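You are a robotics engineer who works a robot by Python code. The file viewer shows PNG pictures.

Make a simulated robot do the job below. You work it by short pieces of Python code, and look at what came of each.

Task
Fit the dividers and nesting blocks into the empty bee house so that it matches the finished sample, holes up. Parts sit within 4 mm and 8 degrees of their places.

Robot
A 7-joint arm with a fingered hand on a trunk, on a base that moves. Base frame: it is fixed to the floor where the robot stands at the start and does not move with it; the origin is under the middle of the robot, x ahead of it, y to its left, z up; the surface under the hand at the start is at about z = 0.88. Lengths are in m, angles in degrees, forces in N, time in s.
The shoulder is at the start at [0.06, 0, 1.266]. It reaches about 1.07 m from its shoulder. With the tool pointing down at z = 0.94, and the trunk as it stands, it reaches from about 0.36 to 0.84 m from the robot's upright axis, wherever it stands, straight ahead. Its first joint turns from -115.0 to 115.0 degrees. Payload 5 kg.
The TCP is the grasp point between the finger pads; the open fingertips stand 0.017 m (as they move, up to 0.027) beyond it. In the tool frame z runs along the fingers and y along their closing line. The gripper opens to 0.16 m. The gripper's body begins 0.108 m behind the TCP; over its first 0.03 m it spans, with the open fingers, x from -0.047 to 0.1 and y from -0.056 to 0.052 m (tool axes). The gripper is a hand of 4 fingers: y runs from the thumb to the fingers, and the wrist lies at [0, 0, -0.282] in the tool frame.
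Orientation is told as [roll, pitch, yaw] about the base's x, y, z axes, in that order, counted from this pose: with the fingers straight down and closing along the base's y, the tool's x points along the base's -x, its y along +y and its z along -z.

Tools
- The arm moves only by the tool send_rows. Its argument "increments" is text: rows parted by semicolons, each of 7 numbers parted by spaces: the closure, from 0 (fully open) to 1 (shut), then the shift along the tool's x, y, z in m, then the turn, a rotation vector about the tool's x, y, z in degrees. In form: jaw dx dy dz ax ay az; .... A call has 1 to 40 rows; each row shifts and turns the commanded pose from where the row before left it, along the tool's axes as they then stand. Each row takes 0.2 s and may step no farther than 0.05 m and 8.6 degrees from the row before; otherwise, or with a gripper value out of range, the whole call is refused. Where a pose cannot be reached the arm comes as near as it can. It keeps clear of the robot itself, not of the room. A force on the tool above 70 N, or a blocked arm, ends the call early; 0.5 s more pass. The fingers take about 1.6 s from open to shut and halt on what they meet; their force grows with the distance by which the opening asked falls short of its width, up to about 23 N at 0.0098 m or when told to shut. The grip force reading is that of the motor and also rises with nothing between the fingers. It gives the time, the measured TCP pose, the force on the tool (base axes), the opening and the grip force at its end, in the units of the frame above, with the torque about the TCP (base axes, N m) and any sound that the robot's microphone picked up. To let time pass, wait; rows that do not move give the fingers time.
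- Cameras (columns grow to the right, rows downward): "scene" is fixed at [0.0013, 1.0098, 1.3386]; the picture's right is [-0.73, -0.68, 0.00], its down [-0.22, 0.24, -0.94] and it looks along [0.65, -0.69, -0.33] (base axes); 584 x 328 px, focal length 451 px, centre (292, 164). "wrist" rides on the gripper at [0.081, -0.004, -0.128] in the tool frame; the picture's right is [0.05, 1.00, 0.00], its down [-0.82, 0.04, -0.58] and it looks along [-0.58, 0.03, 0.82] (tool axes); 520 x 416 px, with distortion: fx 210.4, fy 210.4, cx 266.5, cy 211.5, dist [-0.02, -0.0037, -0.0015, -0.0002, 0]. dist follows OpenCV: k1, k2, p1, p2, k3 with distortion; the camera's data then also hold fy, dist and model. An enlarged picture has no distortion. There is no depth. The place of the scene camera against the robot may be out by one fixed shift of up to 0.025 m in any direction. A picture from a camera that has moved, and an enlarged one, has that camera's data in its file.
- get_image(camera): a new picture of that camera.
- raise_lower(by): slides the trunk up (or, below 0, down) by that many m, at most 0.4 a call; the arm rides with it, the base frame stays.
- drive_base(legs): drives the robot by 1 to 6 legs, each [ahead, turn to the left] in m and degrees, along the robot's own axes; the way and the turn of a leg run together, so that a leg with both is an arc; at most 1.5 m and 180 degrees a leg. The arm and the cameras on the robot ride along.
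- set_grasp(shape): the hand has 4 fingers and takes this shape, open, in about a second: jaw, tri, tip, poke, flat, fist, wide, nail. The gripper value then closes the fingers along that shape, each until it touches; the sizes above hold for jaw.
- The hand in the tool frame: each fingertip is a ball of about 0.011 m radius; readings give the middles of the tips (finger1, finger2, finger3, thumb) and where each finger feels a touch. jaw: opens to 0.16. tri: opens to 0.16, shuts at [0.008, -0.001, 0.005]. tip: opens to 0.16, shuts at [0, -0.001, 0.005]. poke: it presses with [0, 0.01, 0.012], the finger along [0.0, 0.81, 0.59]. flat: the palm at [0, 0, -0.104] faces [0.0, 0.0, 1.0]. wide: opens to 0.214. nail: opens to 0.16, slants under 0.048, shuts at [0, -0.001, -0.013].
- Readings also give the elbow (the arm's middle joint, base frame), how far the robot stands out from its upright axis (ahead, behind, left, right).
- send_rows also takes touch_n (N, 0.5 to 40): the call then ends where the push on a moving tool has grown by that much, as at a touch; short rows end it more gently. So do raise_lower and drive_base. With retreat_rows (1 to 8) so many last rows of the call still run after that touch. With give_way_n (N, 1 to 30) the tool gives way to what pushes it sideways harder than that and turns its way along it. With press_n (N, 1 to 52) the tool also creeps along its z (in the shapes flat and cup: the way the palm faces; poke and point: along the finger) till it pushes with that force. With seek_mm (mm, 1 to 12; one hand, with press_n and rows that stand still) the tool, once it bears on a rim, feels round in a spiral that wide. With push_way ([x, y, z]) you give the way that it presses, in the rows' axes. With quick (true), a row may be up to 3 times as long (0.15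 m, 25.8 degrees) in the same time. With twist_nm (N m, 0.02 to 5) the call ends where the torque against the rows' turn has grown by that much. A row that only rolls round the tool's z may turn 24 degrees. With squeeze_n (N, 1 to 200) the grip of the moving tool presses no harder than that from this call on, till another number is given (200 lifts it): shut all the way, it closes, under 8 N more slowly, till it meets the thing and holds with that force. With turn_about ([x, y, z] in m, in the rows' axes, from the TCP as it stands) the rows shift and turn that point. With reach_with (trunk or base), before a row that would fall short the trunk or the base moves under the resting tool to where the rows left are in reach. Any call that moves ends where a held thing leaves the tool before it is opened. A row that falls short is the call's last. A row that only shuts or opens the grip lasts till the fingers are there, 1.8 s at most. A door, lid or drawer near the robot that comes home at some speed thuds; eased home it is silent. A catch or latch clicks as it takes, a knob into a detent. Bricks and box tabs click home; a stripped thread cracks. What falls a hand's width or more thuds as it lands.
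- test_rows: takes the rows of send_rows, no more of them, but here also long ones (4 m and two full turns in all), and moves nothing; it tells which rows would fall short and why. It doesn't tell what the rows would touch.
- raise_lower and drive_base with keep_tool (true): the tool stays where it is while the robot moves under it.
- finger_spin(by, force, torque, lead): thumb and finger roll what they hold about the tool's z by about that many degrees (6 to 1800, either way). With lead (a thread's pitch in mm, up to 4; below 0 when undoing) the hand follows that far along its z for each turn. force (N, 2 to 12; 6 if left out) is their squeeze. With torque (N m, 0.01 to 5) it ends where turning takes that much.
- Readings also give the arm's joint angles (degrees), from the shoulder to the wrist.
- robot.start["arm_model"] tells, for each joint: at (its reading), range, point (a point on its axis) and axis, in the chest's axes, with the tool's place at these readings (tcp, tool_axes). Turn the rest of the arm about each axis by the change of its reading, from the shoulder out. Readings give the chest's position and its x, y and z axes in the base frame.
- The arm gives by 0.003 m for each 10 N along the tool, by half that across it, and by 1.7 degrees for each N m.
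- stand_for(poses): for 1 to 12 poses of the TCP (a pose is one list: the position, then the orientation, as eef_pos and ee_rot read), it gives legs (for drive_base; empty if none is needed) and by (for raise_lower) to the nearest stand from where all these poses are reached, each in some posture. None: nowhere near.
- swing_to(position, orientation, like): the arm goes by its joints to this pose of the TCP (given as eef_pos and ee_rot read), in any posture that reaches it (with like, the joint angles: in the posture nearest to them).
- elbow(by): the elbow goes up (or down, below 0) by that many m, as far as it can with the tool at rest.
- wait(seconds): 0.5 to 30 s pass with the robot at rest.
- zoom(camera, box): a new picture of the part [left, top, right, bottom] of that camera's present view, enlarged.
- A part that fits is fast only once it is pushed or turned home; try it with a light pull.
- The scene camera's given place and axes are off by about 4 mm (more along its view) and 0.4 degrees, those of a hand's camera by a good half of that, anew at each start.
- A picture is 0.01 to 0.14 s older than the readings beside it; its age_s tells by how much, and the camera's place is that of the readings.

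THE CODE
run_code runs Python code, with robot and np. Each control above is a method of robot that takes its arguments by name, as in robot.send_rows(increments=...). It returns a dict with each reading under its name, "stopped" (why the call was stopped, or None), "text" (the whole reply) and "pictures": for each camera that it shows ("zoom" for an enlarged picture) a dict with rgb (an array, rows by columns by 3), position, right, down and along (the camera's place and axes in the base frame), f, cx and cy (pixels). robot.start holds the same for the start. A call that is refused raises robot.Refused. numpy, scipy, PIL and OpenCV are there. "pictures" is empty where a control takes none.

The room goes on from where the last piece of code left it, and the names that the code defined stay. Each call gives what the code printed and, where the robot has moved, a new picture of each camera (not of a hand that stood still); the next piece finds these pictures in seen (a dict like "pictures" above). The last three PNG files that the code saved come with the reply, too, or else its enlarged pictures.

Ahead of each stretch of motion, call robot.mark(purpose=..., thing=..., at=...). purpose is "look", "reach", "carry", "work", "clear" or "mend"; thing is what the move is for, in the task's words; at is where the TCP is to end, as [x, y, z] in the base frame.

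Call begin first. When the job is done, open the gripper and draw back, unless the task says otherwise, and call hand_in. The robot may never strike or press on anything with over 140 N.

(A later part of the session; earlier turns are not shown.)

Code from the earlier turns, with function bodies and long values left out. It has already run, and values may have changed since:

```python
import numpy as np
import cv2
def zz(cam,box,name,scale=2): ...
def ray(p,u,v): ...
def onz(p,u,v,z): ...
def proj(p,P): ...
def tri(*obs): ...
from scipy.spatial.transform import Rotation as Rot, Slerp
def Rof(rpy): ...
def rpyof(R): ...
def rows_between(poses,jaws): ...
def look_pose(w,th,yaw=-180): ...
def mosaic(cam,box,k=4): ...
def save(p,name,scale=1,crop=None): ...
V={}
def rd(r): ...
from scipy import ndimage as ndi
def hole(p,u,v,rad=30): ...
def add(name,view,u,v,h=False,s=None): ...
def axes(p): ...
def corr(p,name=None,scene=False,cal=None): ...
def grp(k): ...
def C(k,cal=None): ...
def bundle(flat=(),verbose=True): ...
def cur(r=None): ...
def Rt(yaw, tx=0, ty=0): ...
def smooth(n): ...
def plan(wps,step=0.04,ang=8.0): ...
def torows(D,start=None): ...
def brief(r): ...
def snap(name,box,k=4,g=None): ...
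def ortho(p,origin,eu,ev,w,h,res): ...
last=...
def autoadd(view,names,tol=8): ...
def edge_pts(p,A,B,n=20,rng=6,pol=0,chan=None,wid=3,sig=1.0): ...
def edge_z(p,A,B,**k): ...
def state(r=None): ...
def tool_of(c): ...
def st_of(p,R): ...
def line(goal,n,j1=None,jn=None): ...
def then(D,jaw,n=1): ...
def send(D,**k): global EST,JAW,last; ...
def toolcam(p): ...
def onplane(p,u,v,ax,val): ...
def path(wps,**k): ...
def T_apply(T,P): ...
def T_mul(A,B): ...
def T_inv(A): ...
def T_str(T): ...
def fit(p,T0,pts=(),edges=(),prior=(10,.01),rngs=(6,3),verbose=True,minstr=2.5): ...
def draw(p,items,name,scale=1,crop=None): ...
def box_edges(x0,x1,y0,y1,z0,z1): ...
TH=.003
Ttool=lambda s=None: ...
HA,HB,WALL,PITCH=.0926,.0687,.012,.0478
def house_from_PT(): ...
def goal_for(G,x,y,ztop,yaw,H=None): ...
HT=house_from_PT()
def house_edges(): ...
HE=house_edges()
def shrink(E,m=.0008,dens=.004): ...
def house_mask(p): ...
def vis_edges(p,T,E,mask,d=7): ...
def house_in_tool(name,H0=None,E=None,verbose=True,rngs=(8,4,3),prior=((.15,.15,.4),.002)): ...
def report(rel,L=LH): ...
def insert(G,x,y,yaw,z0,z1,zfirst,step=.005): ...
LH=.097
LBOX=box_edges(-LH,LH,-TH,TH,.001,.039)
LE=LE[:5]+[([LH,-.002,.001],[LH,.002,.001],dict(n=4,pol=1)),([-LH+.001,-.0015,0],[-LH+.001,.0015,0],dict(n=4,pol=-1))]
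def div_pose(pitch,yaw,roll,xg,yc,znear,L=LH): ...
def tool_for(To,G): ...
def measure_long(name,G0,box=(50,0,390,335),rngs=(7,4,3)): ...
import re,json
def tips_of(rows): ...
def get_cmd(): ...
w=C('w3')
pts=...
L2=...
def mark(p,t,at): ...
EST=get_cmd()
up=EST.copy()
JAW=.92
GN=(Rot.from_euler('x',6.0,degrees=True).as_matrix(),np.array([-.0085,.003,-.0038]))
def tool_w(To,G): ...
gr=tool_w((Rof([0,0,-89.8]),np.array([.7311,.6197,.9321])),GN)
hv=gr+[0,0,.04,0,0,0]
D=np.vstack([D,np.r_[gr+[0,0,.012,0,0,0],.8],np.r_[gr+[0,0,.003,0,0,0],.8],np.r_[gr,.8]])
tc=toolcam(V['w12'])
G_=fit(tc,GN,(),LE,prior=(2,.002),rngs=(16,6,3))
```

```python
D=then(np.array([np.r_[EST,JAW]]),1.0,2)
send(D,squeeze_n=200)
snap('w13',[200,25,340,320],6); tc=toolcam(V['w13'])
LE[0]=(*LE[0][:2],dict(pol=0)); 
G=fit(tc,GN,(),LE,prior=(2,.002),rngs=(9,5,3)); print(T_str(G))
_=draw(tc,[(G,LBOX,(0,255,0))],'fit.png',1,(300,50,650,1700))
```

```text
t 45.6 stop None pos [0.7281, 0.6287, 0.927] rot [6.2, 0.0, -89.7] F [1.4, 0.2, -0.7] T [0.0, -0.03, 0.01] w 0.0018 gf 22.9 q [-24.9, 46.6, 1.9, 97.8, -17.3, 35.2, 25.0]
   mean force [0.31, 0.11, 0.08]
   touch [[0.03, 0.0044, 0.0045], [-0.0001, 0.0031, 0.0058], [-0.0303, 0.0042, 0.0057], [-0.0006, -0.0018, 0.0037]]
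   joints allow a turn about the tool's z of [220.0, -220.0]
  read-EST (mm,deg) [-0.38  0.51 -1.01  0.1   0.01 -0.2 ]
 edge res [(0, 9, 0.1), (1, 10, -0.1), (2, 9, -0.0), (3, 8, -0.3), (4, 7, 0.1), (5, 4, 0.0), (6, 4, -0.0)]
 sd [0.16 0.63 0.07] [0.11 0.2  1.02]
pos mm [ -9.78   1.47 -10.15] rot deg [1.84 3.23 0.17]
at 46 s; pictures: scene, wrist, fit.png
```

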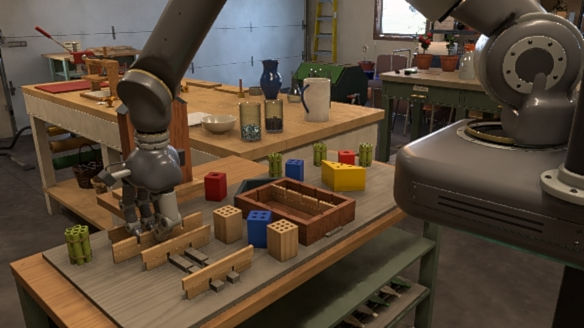

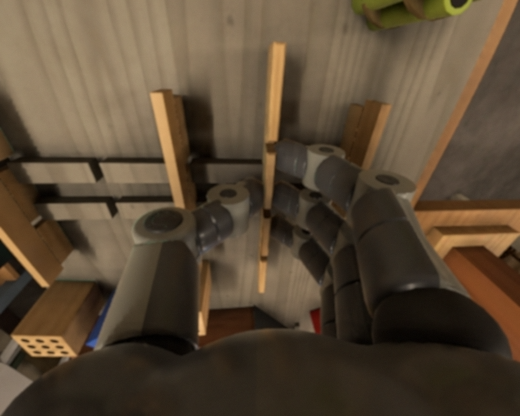

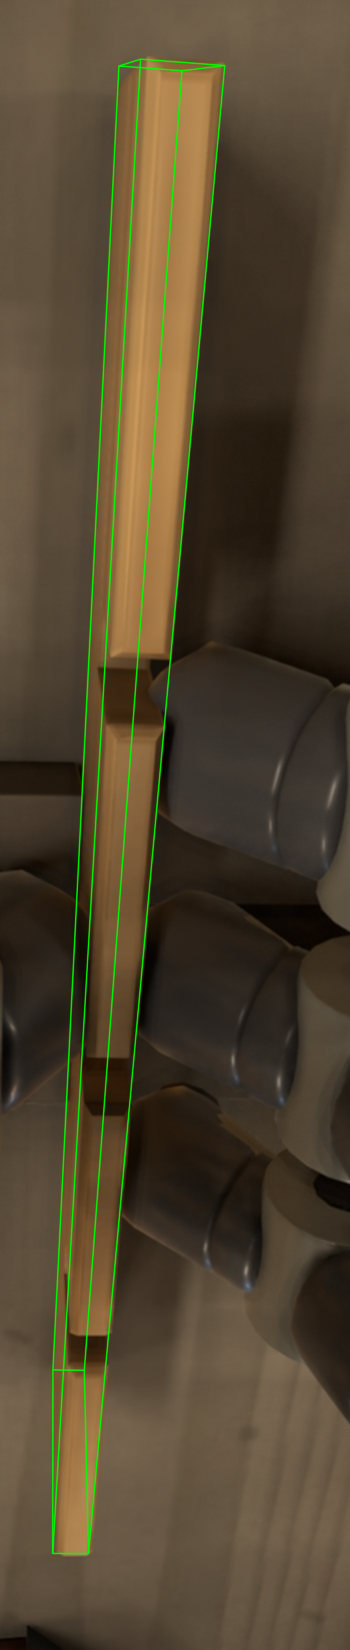

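```python
mark('carry','second long divider',[.63,.376,.936])
send(line(EST+[0,0,.055,0,0,0],6))
LE2=LE+[([.0513,-.002,.001],[.0513,.002,.001],dict(n=4,pol=-1)),([.0035,-.0015,.001],[.0035,.0015,.001],dict(n=4,pol=-1)),([-.0443,-.0015,.001],[-.0443,.0015,.001],dict(n=4,pol=-1)),([.04,TH,.001],[.034,TH,.001],dict(n=3)),([.018,TH,.001],[.012,TH,.001],dict(n=3))]
snap('w14',[200,25,340,320],6); tc=toolcam(V['w14'])
G0=(Rot.from_euler('x',3.0,degrees=True).as_matrix(),np.array([-.0088,.002,-.004]))
G=fit(tc,G0,(),LE2,prior=(np.array([3,.3,1]),np.array([.002,.002,.0007])),rngs=(9,5,3)); print(T_str(G))
_=draw(tc,[(G,LBOX+LE2[7:],(0,255,0))],'fit.png',1,(300,50,650,1700))
V['s14']=mosaic('scene',[100,165,215,255],6)
_=draw(C('s14'),[(T_mul(Ttool(),G),LBOX,(0,255,0))],'fit2.png',2)
```

```text
t 47.2 stop None pos [0.7288, 0.6286, 0.9818] rot [6.2, 0.1, -89.7] F [0.0, -0.8, -0.9] T [-0.01, 0.01, -0.02] w 0.0018 gf 22.7 q [-24.5, 40.7, 2.3, 98.4, -18.1, 41.4, 22.3]
   touch [[0.0299, 0.0032, 0.0055], [-0.0002, 0.0045, 0.005], [-0.03, 0.0039, 0.0047], [-0.0006, -0.0029, 0.0043]]
   joints allow a turn about the tool's z of [220.0, -220.0]
  read-EST (mm,deg) [ 0.32  0.41 -1.21  0.09  0.11 -0.2 ]
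 edge res [(0, 10, -0.4), (1, 10, 0.5), (2, 1, 2.0), (3, 10, 0.3), (4, 8, -1.9), (5, 4, -0.1), (6, 4, 0.3), (7, 4, 0.0), (8, 4, 0.2), (9, 4, -1.2), (10, 3, -2.2), (11, 1, -2.4)]
 sd [0.1  0.07 0.03] [0.03 0.04 0.09]
pos mm [-9.05  1.96 -5.19] rot deg [ 3.7  -0.42  0.09]
at 47 s; pictures: scene, wrist, fit.png, fit2.png
```

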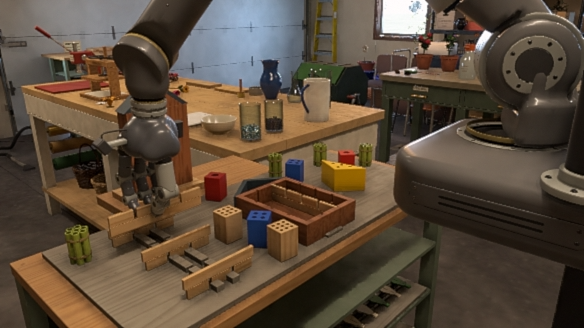

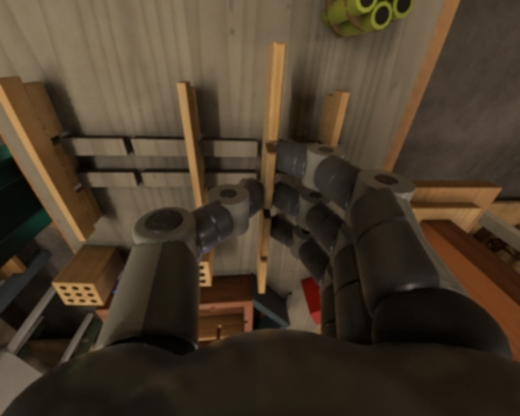

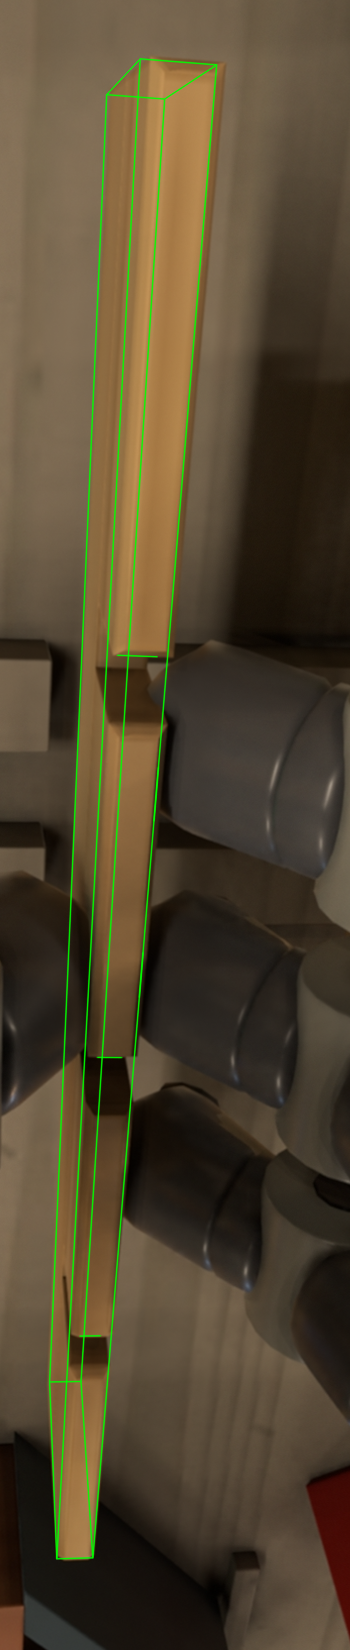

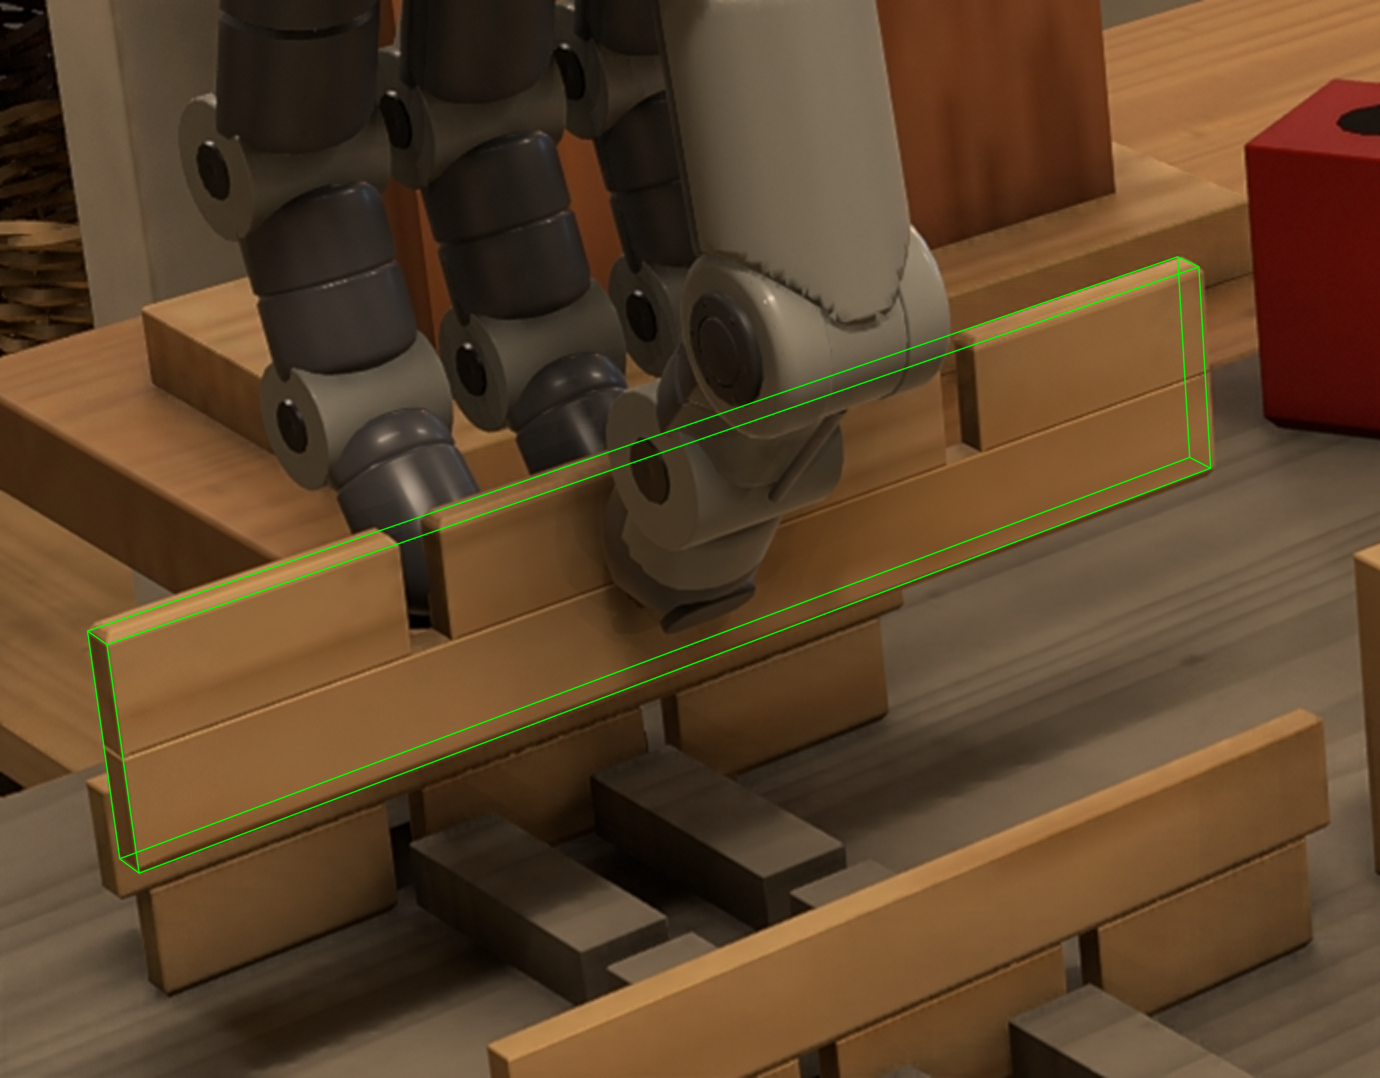

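```python
def chroma(p):
    im=cv2.GaussianBlur(p['rgb'].astype(np.float32),(0,0),.7)+4; c=(im[...,0]-im[...,2])/(im[...,0]+im[...,2])*400
    q=dict(p); q['rgb']=np.repeat(c[...,None],3,2); return q
G=fit(chroma(tc),G,(),LE[:5]+LE2[10:],prior=(np.array([3,.05,1]),np.array([.0001,.002,.0001])),rngs=(9,5,3)); print(T_str(G))
_=draw(tc,[(G,LBOX,(0,255,0))],'fit.png',1,(300,50,650,1700))
g=goal_for(G,0,PITCH/2,0.0445,-180); print(g)
D=path([[EST[0]-.002,.615,1.015,-95,0,-5.5,1],[0.69,0.53,1.032,-128,g[4]*.45,-3.3,1],[0.637,0.40,1.018,-173,g[4]*.95,g[5],1],np.r_[g+[0,0,.012,0,0,0],1]])
D=np.vstack([D,np.r_[g+[0,0,.003,0,0,0],1],np.r_[g,1]])
print(D.round(3)); print(robot.test_rows(increments=torows(D))['text'])
```

```text
edge res [(0, 10, -0.2), (1, 10, 1.6), (2, 10, 0.5), (3, 10, -1.0), (4, 10, -0.2), (6, 2, 1.4)]
 sd [0.08 0.05 0.02] [0.1  0.04 0.1 ]
pos mm [-9.05  2.39 -5.17] rot deg [ 4.46 -0.43  0.28]
[   0.6298    0.3763    0.9791 -179.5298   -4.461    -0.4553]
[[   0.728    0.628    0.983  -89.801    0.021   -6.       1.   ]
 [   0.728    0.623    0.999  -91.759    0.017   -5.8      1.   ]
 [   0.725    0.609    1.018  -97.555   -0.044   -5.294    1.   ]
 [   0.717    0.588    1.025 -105.704   -0.443   -4.711    1.   ]
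 [   0.707    0.567    1.029 -113.846   -1.023   -4.188    1.   ]
 [   0.697    0.546    1.032 -121.988   -1.626   -3.682    1.   ]
 [   0.688    0.524    1.032 -130.136   -2.125   -3.156    1.   ]
 [   0.678    0.502    1.031 -138.28    -2.568   -2.535    1.   ]
 [   0.668    0.48     1.03  -146.421   -3.001   -1.867    1.   ]
 [   0.659    0.457    1.028 -154.566   -3.415   -1.238    1.   ]
 [   0.649    0.433    1.024 -162.721   -3.804   -0.735    1.   ]
 [   0.639    0.407    1.02  -170.888   -4.155   -0.469    1.   ]
 [   0.633    0.386    1.004 -177.021   -4.38    -0.455    1.   ]
 [   0.63     0.376    0.991 -179.53    -4.461   -0.455    1.   ]
 [   0.63     0.376    0.982 -179.53    -4.461   -0.455    1.   ]
 [   0.63     0.376    0.979 -179.53    -4.461   -0.455    1.   ]]
every row is in reach
fingertips at the last pose, as now bent (base frame): [[0.66, 0.364, 0.974], [0.63, 0.364, 0.973], [0.6, 0.363, 0.973], [0.63, 0.387, 0.974]]
at 47 s; pictures: scene, wrist, fit.png
```

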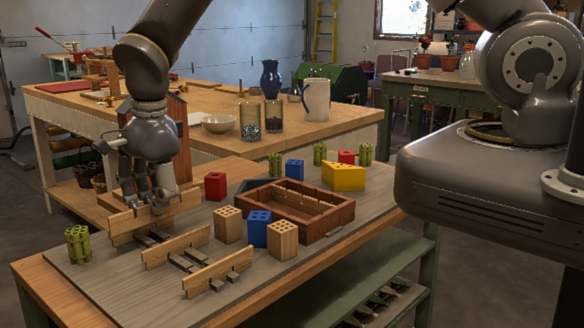

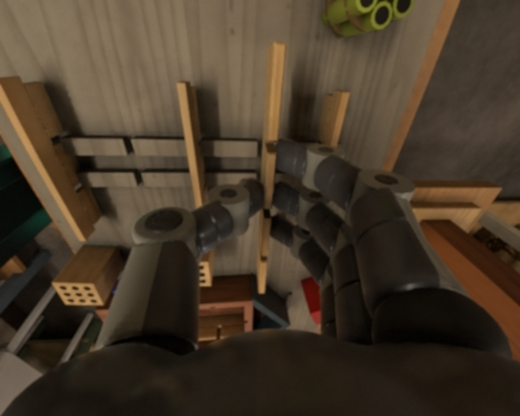

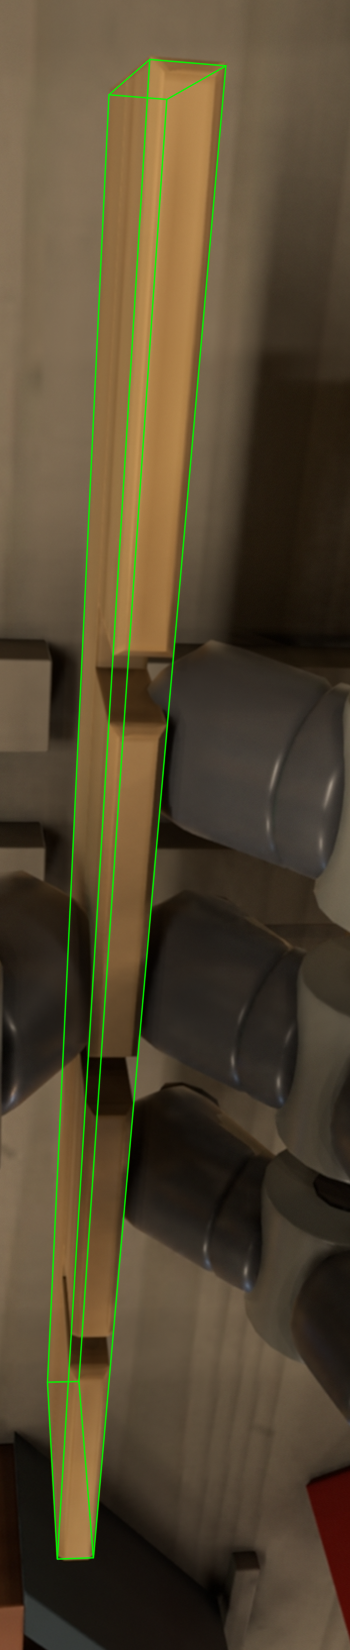

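```python
send(D)
LEold=LE; LE=LE2[:10]
Ht,G,rel=measure_long('w15',G,rngs=(4,3))
V['s15']=mosaic('scene',[235,170,340,230],6); save(V['s15'],'s15.png',2)
```

```text
t 50.4 stop None pos [0.6302, 0.3751, 0.978] rot [4.2, 0.2, -179.4] F [-0.5, 0.1, -0.3] T [-0.01, -0.02, 0.0] w 0.0018 gf 23.0 q [-19.6, 29.6, -18.7, 124.0, 1.9, 32.6, 76.5]
   touch [[0.0293, 0.0036, 0.0048], [0.0002, 0.0041, 0.0052], [-0.0299, 0.0046, 0.0049], [-0.0009, -0.0013, 0.0045]]
   joints allow a turn about the tool's z of [180.0, -300.0]
  read-EST (mm,deg) [ 0.37 -1.19 -1.06  0.13  0.26  0.21]
 edge res [(0, 10, -0.0), (1, 10, 0.1), (2, 10, -0.1), (3, 8, 0.1), (4, 10, -0.1), (5, 4, -0.0), (6, 4, 0.2), (8, 4, 0.3), (9, 4, -1.2)]
 sd [0.06 0.09 0.02] [0.03 0.03 0.1 ]
G pos mm [-8.86  2.4  -5.42] rot deg [ 4.53 -0.3   0.25]
 top centre [ 0.97 24.15 43.72] ypr [-179.82    0.18   -0.04] 
 bottom ends [[98.0, 24.58, 3.79], [-96.0, 23.96, 3.65]]
 tool [   0.6306    0.3766    0.978  -179.3789   -4.3509   -0.3835] 
 cmd  [   0.6298    0.3763    0.9791 -179.5298   -4.461    -0.4553]
at 50 s; pictures: scene, wrist, ends.png, s15.png
```

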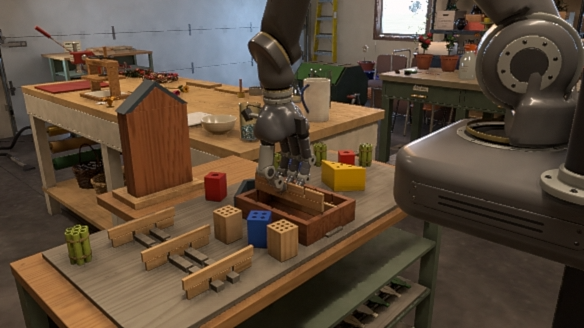

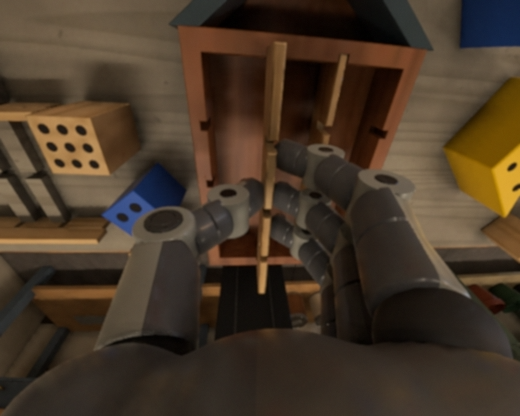

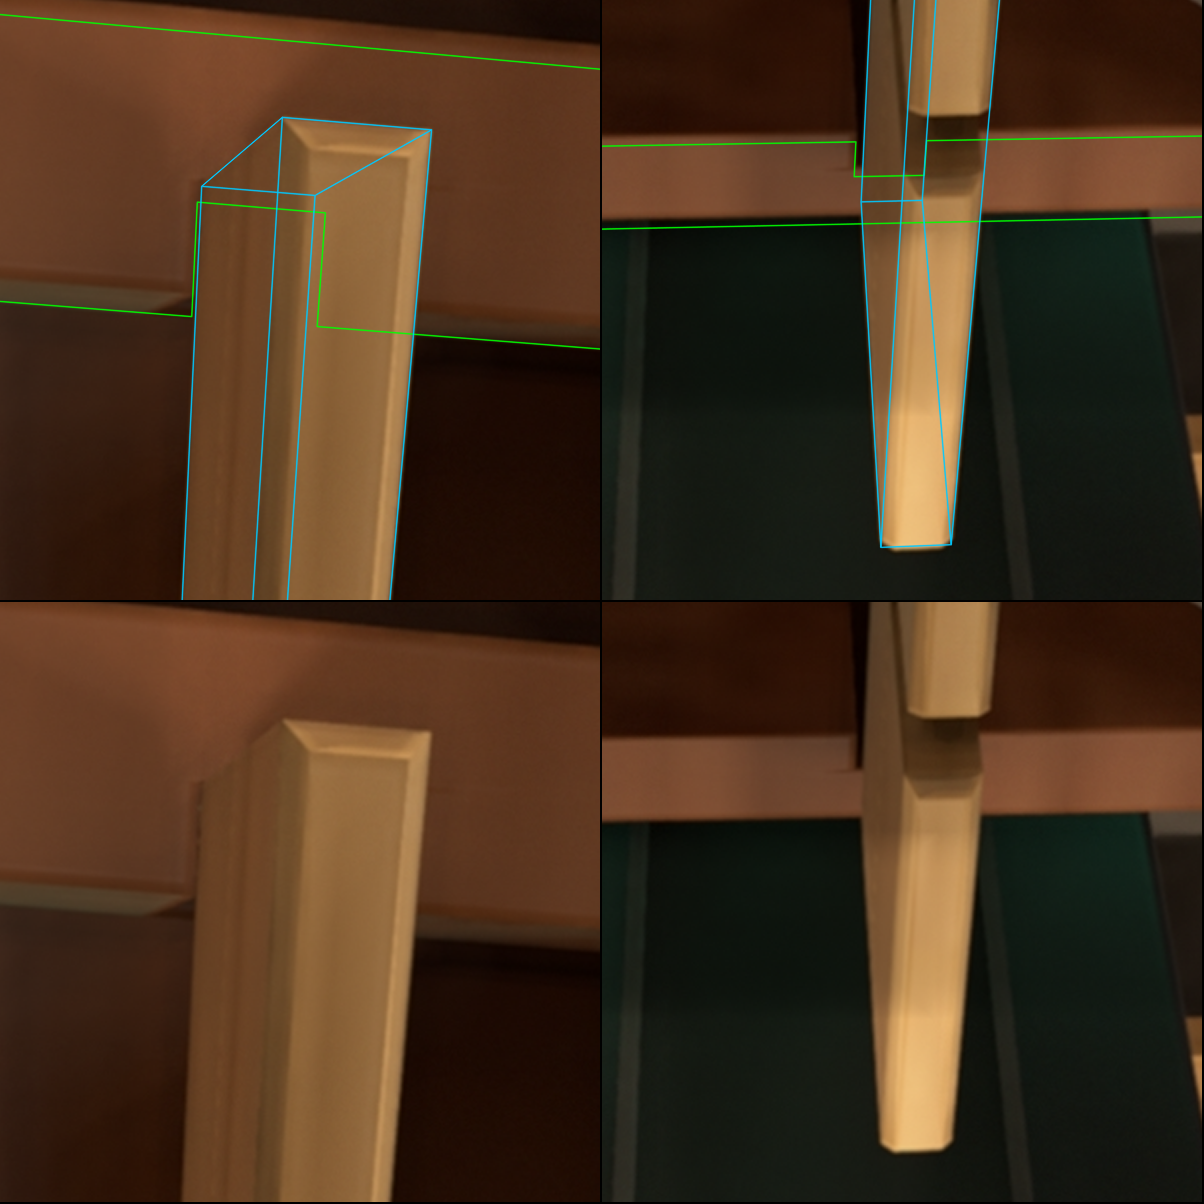

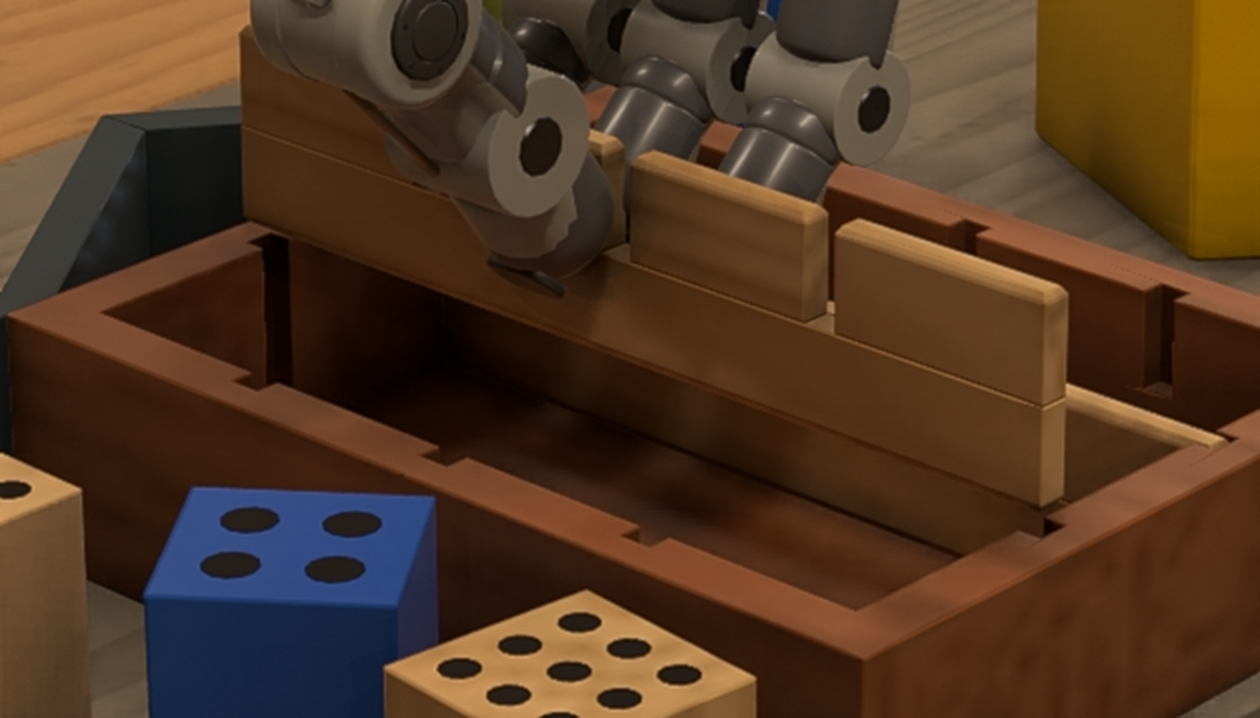

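```python
def coarse(p,T,edges,rng=(.003,.003,.002),st=.00025,sig=1.6):
    im=p['rgb'].astype(np.float32); lg=np.log(im+25)
    gx=np.stack([ndi.gaussian_filter(lg[...,c],sig,order=(0,1)) for c in range(3)],-1);gy=np.stack([ndi.gaussian_filter(lg[...,c],sig,order=(1,0)) for c in range(3)],-1)
    P=[];N=[]
    for e in edges:
        n=(e[2] if len(e)>2 else {}).get('n',8); A,B=np.array(e[0],float),np.array(e[1],float); q=proj(p,T_apply(T,[A,B])); t=q[1]-q[0]; t/=np.linalg.norm(t)
        P.append(A+np.linspace(0,1,n)[:,None]*(B-A)); N.append(np.tile([-t[1],t[0]],(n,1)))
    P=T_apply(T,np.vstack(P));N=np.vstack(N); q0=proj(p,P)
    J=np.stack([(proj(p,P+T[0][:,i]*1e-3)-q0)/1e-3 for i in range(3)],-1)
    gs=np.stack(np.meshgrid(*[np.arange(-r,r+1e-9,st if i<2 else 2*st) for i,r in enumerate(rng)],indexing='ij'),-1).reshape(-1,3)
    sc=np.zeros(len(gs))
    for i0 in range(0,len(gs),2000):
        q=np.round(q0[None]+np.einsum('nij,gj->gni',J,gs[i0:i0+2000])).astype(int)
        x=q[...,0].clip(0,im.shape[1]-1);y=q[...,1].clip(0,im.shape[0]-1)
        g=np.linalg.norm(gx[y,x]*N[None,:,0,None]+gy[y,x]*N[None,:,1,None],axis=-1)
        sc[i0:i0+2000]=np.minimum(g,.12).mean(1)
    b=gs[np.argmax(sc)]
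    return (T[0],T[1]+T[0]@b),b,sc.max()
def house_in_tool(name,H0=None,E=None,verbose=False,prior=((.15,.15,.4),.002)):
    tc=toolcam(V[name])
    if H0 is None:
        p,R=tool_of(C(name)); H0=T_mul(T_inv((R,p)),HT)
    m=house_mask(tc)
    H1,b,s=coarse(tc,H0,vis_edges(tc,H0,E or HE,m,d=14))
    ve=vis_edges(tc,H1,E or HE,m)
    H2=fit(tc,H1,(),ve,prior=(np.array(prior[0]),prior[1]),rngs=(4,3,3),verbose=verbose,minstr=1.5)
    print(' house coarse',(b*1e3).round(2),round(s,3),'fine',T_str(T_mul(T_inv(H1),H2)))
    return H2
def show_ends(name,Ht,G,L,BOX,zc=.02):
    tc=toolcam(V[name])
    qa=proj(tc,T_apply(G,[L,0,zc]))[0]; qb=proj(tc,T_apply(G,[-L,0,zc]))[0]
    it=[(Ht,HE,(0,255,0)),(G,BOX,(0,200,255))]; ca=(qa[0]-150,max(0,qa[1]-110),qa[0]+150,max(0,qa[1]-110)+300); cb=(qb[0]-150,qb[1]-180,qb[0]+150,qb[1]+120)
    im=np.zeros((1204,1204,3),np.uint8)
    for (i,j),(its,cr) in {(0,0):(it,ca),(0,1):(it,cb),(1,0):([],ca),(1,1):([],cb)}.items():
        x=draw(tc,its,'ends.png',2,cr)[:602,:602]; im[i*602:i*602+x.shape[0],j*602:j*602+x.shape[1]]=x
    save(im,'ends.png')
for nm in('w7h','w8','w9','w10','w11'):
    print(nm,st_of(*T_mul(HT,T_inv(house_in_tool(nm)))[::-1]))
Ht=house_in_tool('w15',verbose=True); rel=T_mul(T_inv(Ht),G); report(rel,LH); print(st_of(*T_mul(HT,T_inv(Ht))[::-1]),EST)
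show_ends('w15',Ht,G,LH,LBOX)
_=draw(toolcam(V['w15']),[(Ht,HE,(0,255,0))],'fit.png',.8,(600,100,2200,1800))
```

```text
house coarse [0.25 0.   0.5 ] 0.096 fine pos mm [ 0.02 -0.09  0.09] rot deg [ 0.1   0.01 -0.05]
w7h [   0.6307    0.3299    0.988  -179.3097   -6.5915   -0.3009]
 house coarse [ 0.5  -1.25  0.5 ] 0.093 fine pos mm [-0.08 -0.06 -0.1 ] rot deg [0.   0.14 0.08]
w8 [   0.6295    0.3298    0.9537 -179.5849   -5.8772   -0.3488]
 house coarse [-0.5   0.25  0.  ] 0.099 fine pos mm [-0.15  0.09  0.04] rot deg [ 0.08  0.06 -0.09]
w9 [   0.6287    0.3289    0.9707 -179.203    -5.8868  -10.5725]
 house coarse [-1.   0.  -0.5] 0.098 fine pos mm [0.1  0.06 0.08] rot deg [-0.01  0.24 -0.03]
w10 [   0.6285    0.3291    0.9672 -179.2589   -5.6676  -12.061 ]
 house coarse [-1.25 -0.75 -0.5 ] 0.091 fine pos mm [-0.02  0.33 -0.16] rot deg [-0.14  0.2   0.05]
w11 [   0.629     0.329     0.9326 -179.3451   -5.2708  -12.3562]
 edge res [(0, 6, -0.2), (1, 8, -0.3), (2, 2, 0.1), (3, 2, 0.6), (4, 9, 0.2), (5, 1, 2.3), (6, 1, 0.0), (8, 11, 0.2), (9, 4, 0.6), (10, 7, -0.1), (11, 4, -0.1), (12, 4, 1.0), (13, 4, 0.1), (14, 4, -1.3), (15, 21, 0.1), (17, 11, -0.2), (18, 9, -0.2), (19, 4, 0.6), (20, 4, 0.7), (21, 5, -0.1), (22, 4, -1.6), (24, 10, -0.1), (26, 6, 0.0), (27, 4, 0.6), (28, 4, -0.6), (29, 8, 0.7), (30, 4, 1.3), (31, 4, -0.0), (32, 4, -0.9), (33, 11, 0.0), (34, 4, 1.3)]
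 sd [0.07 0.04 0.02] [0.02 0.03 0.04]
 house coarse [ 1.5  -0.25 -1.  ] 0.09 fine pos mm [ 0.03  0.03 -0.3 ] rot deg [-0.08  0.04 -0.02]
 top centre [ 0.04 24.01 43.88] ypr [-179.8     0.28    0.03] 
 bottom ends [[97.02, 24.54, 3.83], [-96.98, 23.87, 3.93]]
[   0.6297    0.3764    0.9782 -179.3642   -4.2458   -0.3134] [   0.6298    0.3763    0.9791 -179.5298   -4.461    -0.4553]
at 50 s; pictures: ends.png, fit.png
```

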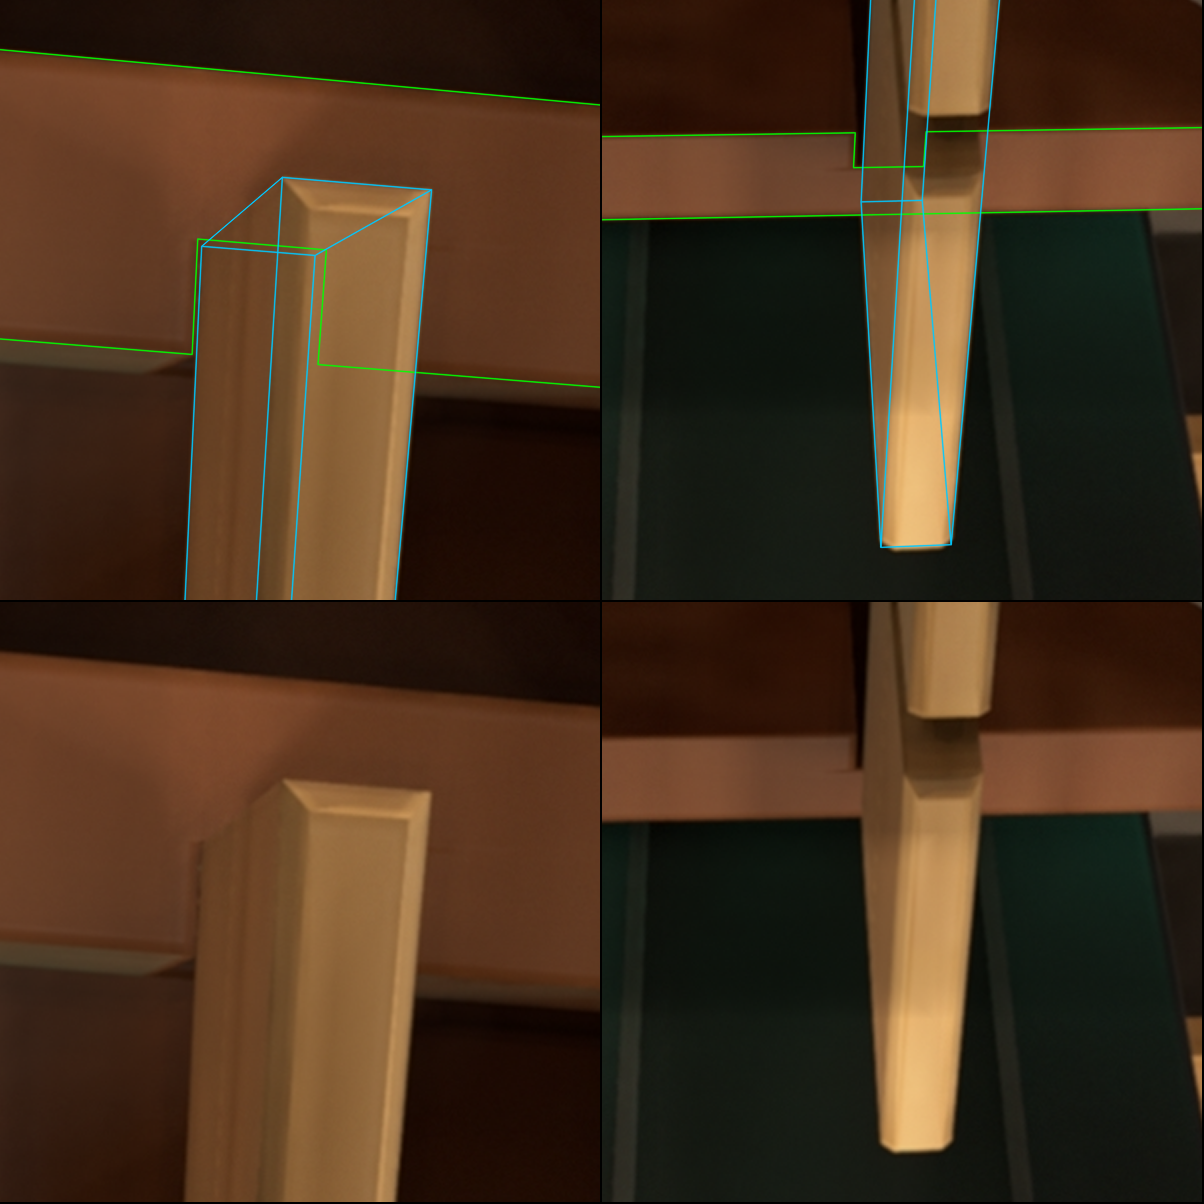

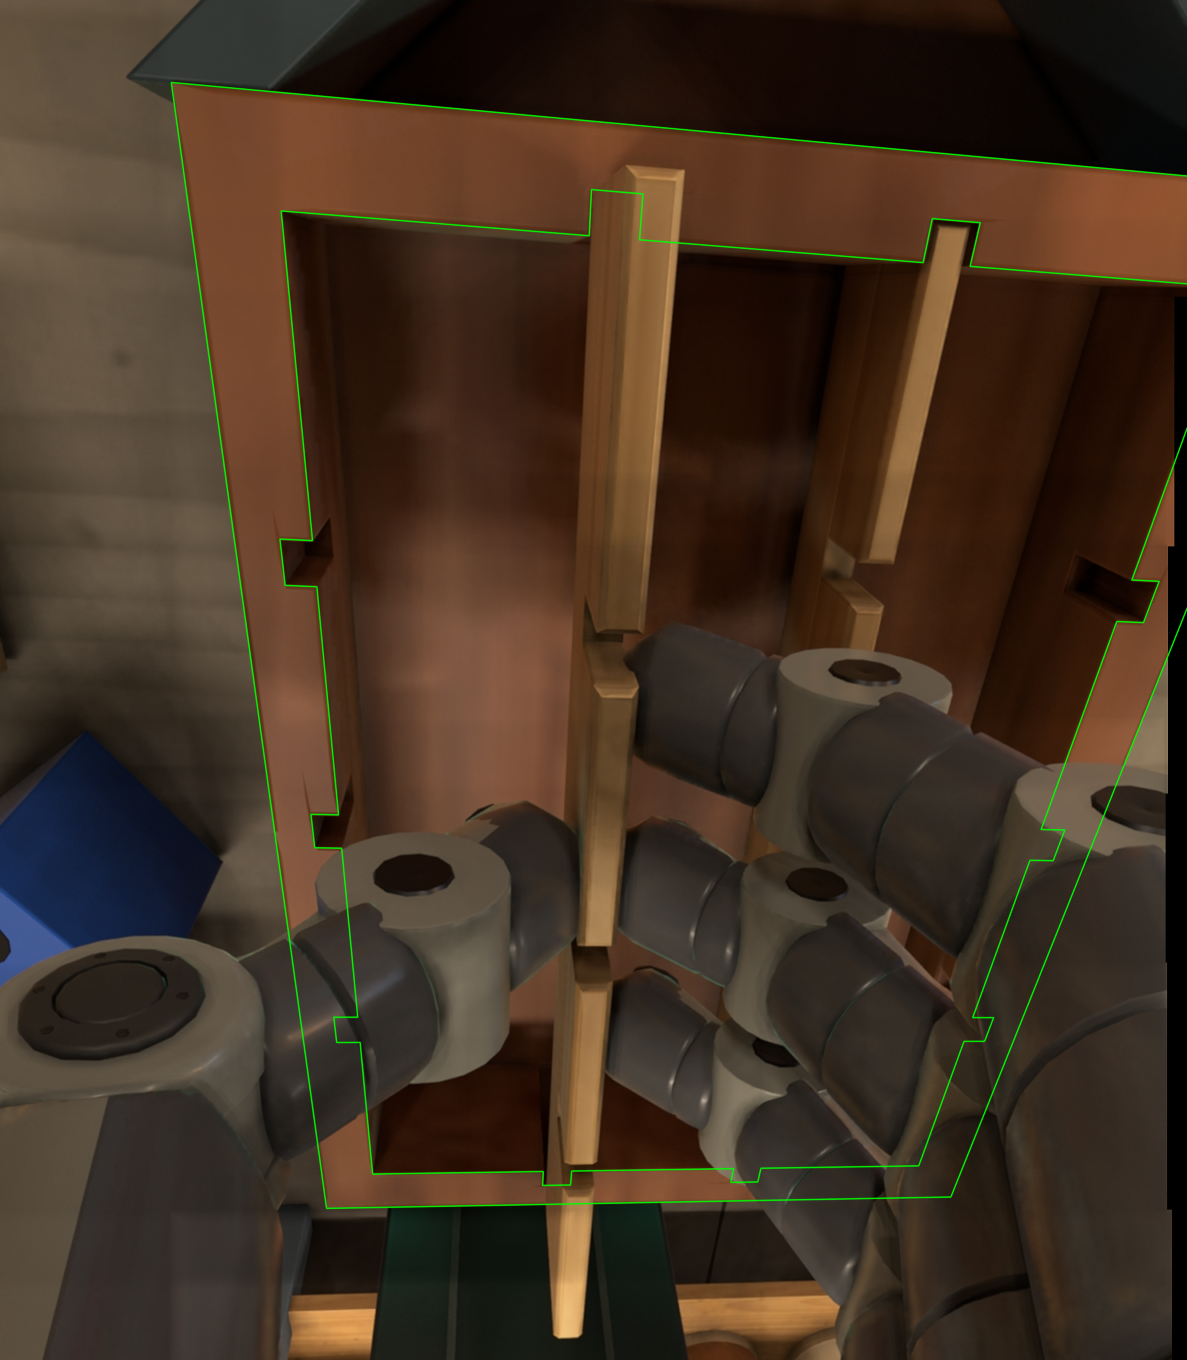

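```python
def sync(Ht):
    global EST
    EST=st_of(*T_mul(HT,T_inv(Ht))[::-1])
sync(Ht)
D=np.array([np.r_[EST,1]]+[np.r_[goal_for(G,0,PITCH/2,z,-180),1] for z in [.043,.042,.041,.039,.037]])
send(D,touch_n=2.5)
def measure_long(name,G0,box=(50,0,440,335),rngs=(7,4,3)):
    snap(name,list(box),6); tc=toolcam(V[name])
    Ht=house_in_tool(name)
    G=fit(tc,G0,(),LE,prior=(1,.001),rngs=rngs); print('G',T_str(G))
    rel=T_mul(T_inv(Ht),G); report(rel,LH); print(' tool',st_of(*T_mul(HT,T_inv(Ht))[::-1]),'\n cmd ',EST)
    show_ends(name,Ht,G,LH,LBOX); return Ht,G,rel
Ht,G,rel=measure_long('w16',G)
V['s16']=mosaic('scene',[235,170,340,230],6); save(V['s16'],'s16.png',2)
```

```text
t 51.8 stop None pos [0.6303, 0.3756, 0.9716] rot [4.6, 0.5, -180.0] F [-0.1, -1.4, 0.3] T [0.01, -0.01, 0.03] w 0.0018 gf 23.4 q [-20.0, 30.5, -18.8, 124.1, 2.5, 31.2, 77.5]
   touch [[0.03, 0.0041, 0.0049], [0.0003, 0.0038, 0.0049], [-0.03, 0.0037, 0.005], [-0.0002, -0.0016, 0.0042]]
   joints allow a turn about the tool's z of [170.0, -300.0]
  read-EST (mm,deg) [ 0.68 -0.67  0.32 -0.44 -0.07 -0.17]
 house coarse [ 0.  -1.  -0.5] 0.094 fine pos mm [0.01 0.05 0.01] rot deg [-0.    0.09 -0.1 ]
 edge res [(0, 10, 0.0), (1, 10, 0.1), (2, 10, -0.1), (3, 9, 0.2), (4, 10, -0.2), (5, 4, 0.0), (6, 4, 0.2), (7, 1, -0.7), (8, 4, 0.4), (9, 4, -0.8)]
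 sd [0.06 0.09 0.02] [0.03 0.04 0.11]
G pos mm [-8.88  2.37 -5.53] rot deg [ 4.25 -0.22  0.01]
 top centre [ 0.03 24.56 37.29] ypr [-180.01   -0.47   -0.33] 
 bottom ends [[97.26, 24.21, -2.16], [-96.74, 24.26, -3.27]]
 tool [   0.6297    0.3768    0.9715 -179.8161   -4.7121   -0.566 ] 
 cmd  [   0.6296    0.3763    0.9713 -179.563    -4.5315   -0.3283]
at 52 s; pictures: scene, wrist, ends.png, s16.png
```

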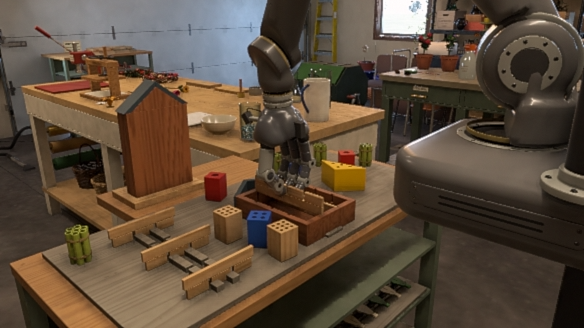

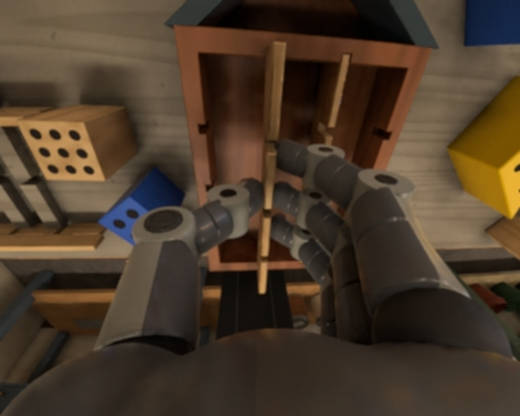

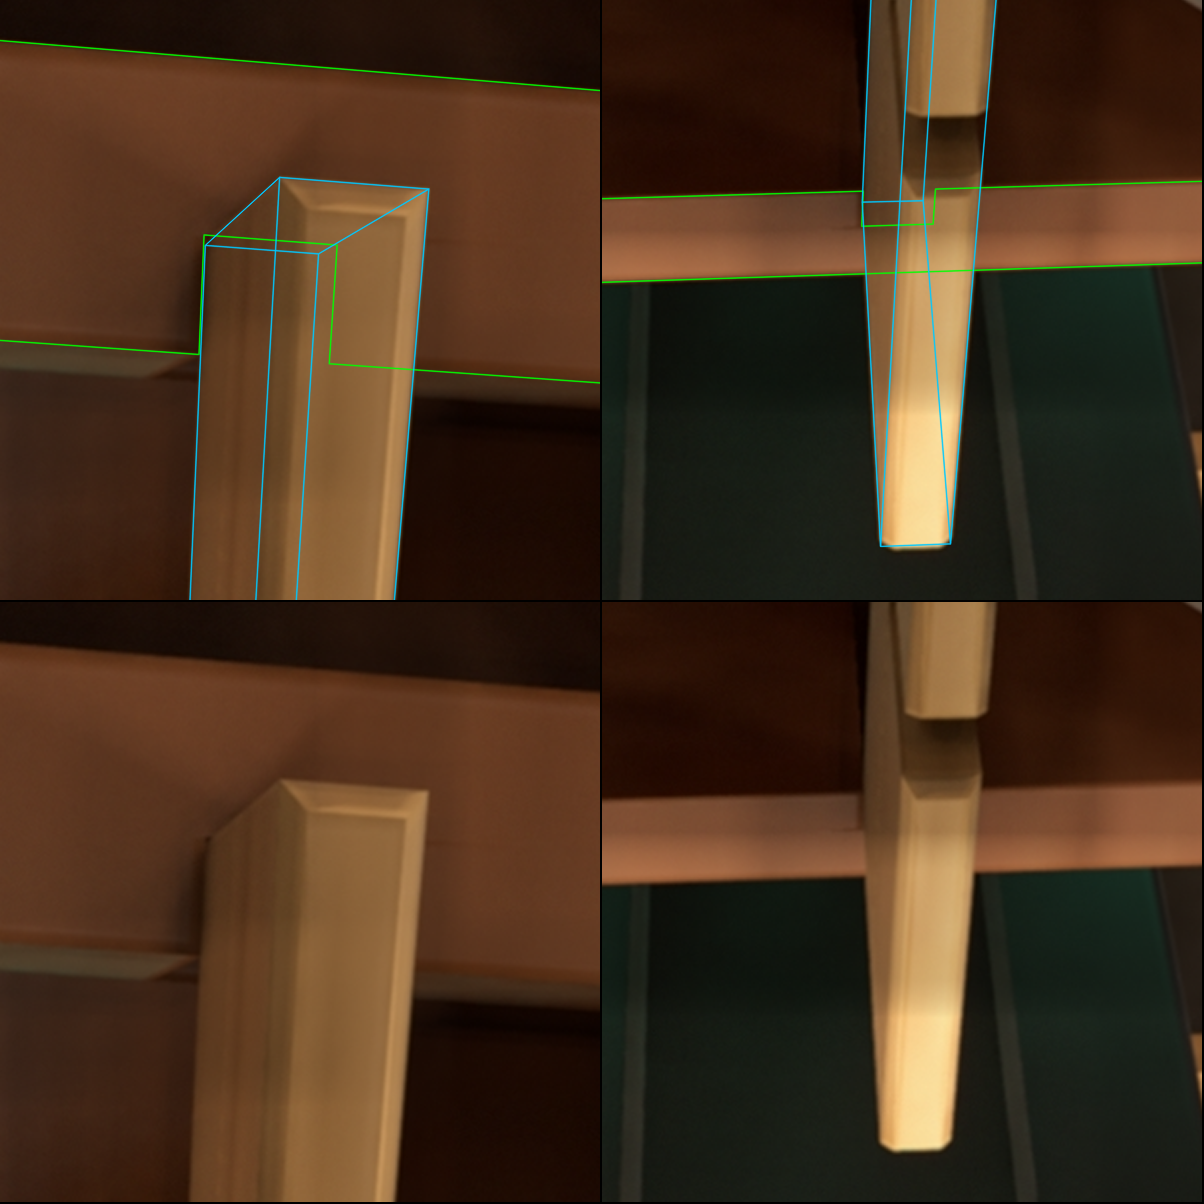

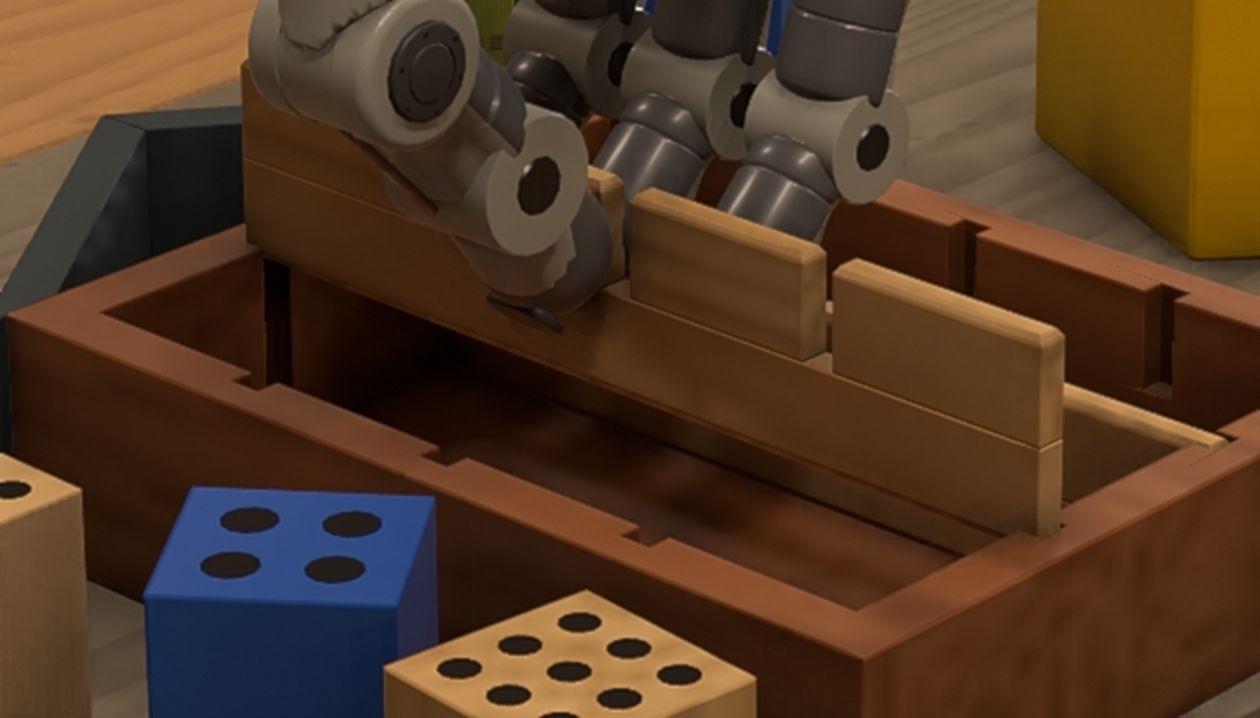

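```python
sync(Ht)
D=np.array([np.r_[EST,1]]+[np.r_[goal_for(G,0,PITCH/2,z,-180),1] for z in np.r_[np.linspace(.033,.003,7),0,-.002]])
send(D,touch_n=5)
Ht,G,rel=measure_long('w17',G)
if rel[1][2]<.001:
    EST=get_cmd(); up=EST.copy(); up[2]+=.075
    mark('clear','second long divider',up)
    D=then(np.array([np.r_[EST,1]]),.92); JAW=.92
    D=np.vstack([D,line(up,5)[1:]]); D[-2:,6]=[.85,.7]
    send(D)
```

```text
t 54.5 stop stopped in row 9: the force on the tool changed by as much as was asked; the commanded pose now lies on the row's line, as far along as the tool got pos [0.63, 0.3762, 0.9334] rot [4.4, 0.2, -179.8] F [0.1, -0.5, 1.7] T [-0.02, -0.02, 0.0] w 0.0017 gf 23.0 q [-17.4, 35.6, -16.2, 123.3, 6.1, 26.6, 76.7]
   touch [[0.0307, 0.0043, 0.0053], [0.0003, 0.0035, 0.0047], [-0.0304, 0.004, 0.0047], [0.0, -0.002, 0.0046]]
   joints allow a turn about the tool's z of [160.0, -300.0]
   stopped in row 9 the force on the tool changed by as much as was asked; the commanded pose now lies on the row's line, as far along as the tool got
  read-EST (mm,deg) [0. 0. 0. 0. 0. 0.]
 house coarse [ 0.25 -0.5   0.5 ] 0.086 fine pos mm [0.08 0.07 0.24] rot deg [0.   0.01 0.02]
 edge res [(0, 9, -0.0), (1, 10, 0.1), (2, 6, -0.2), (3, 10, 0.1), (4, 10, -0.2), (6, 4, 0.2), (7, 4, 0.2), (8, 4, 0.1), (9, 4, -0.4)]
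 sd [0.07 0.14 0.03] [0.15 0.05 0.28]
G pos mm [-7.94  2.17 -6.84] rot deg [3.99 0.04 0.05]
 top centre [ 1.31 24.56  1.29] ypr [-179.99   -0.36   -0.29] 
 bottom ends [[98.51, 24.33, -38.22], [-95.49, 24.28, -39.2]]
 tool [   0.63      0.3766    0.9342 -179.7596   -4.3418   -0.2596] 
 cmd  [   0.63      0.3762    0.9334 -179.7994   -4.3993   -0.2154]
at 54 s; pictures: scene, wrist, ends.png
```

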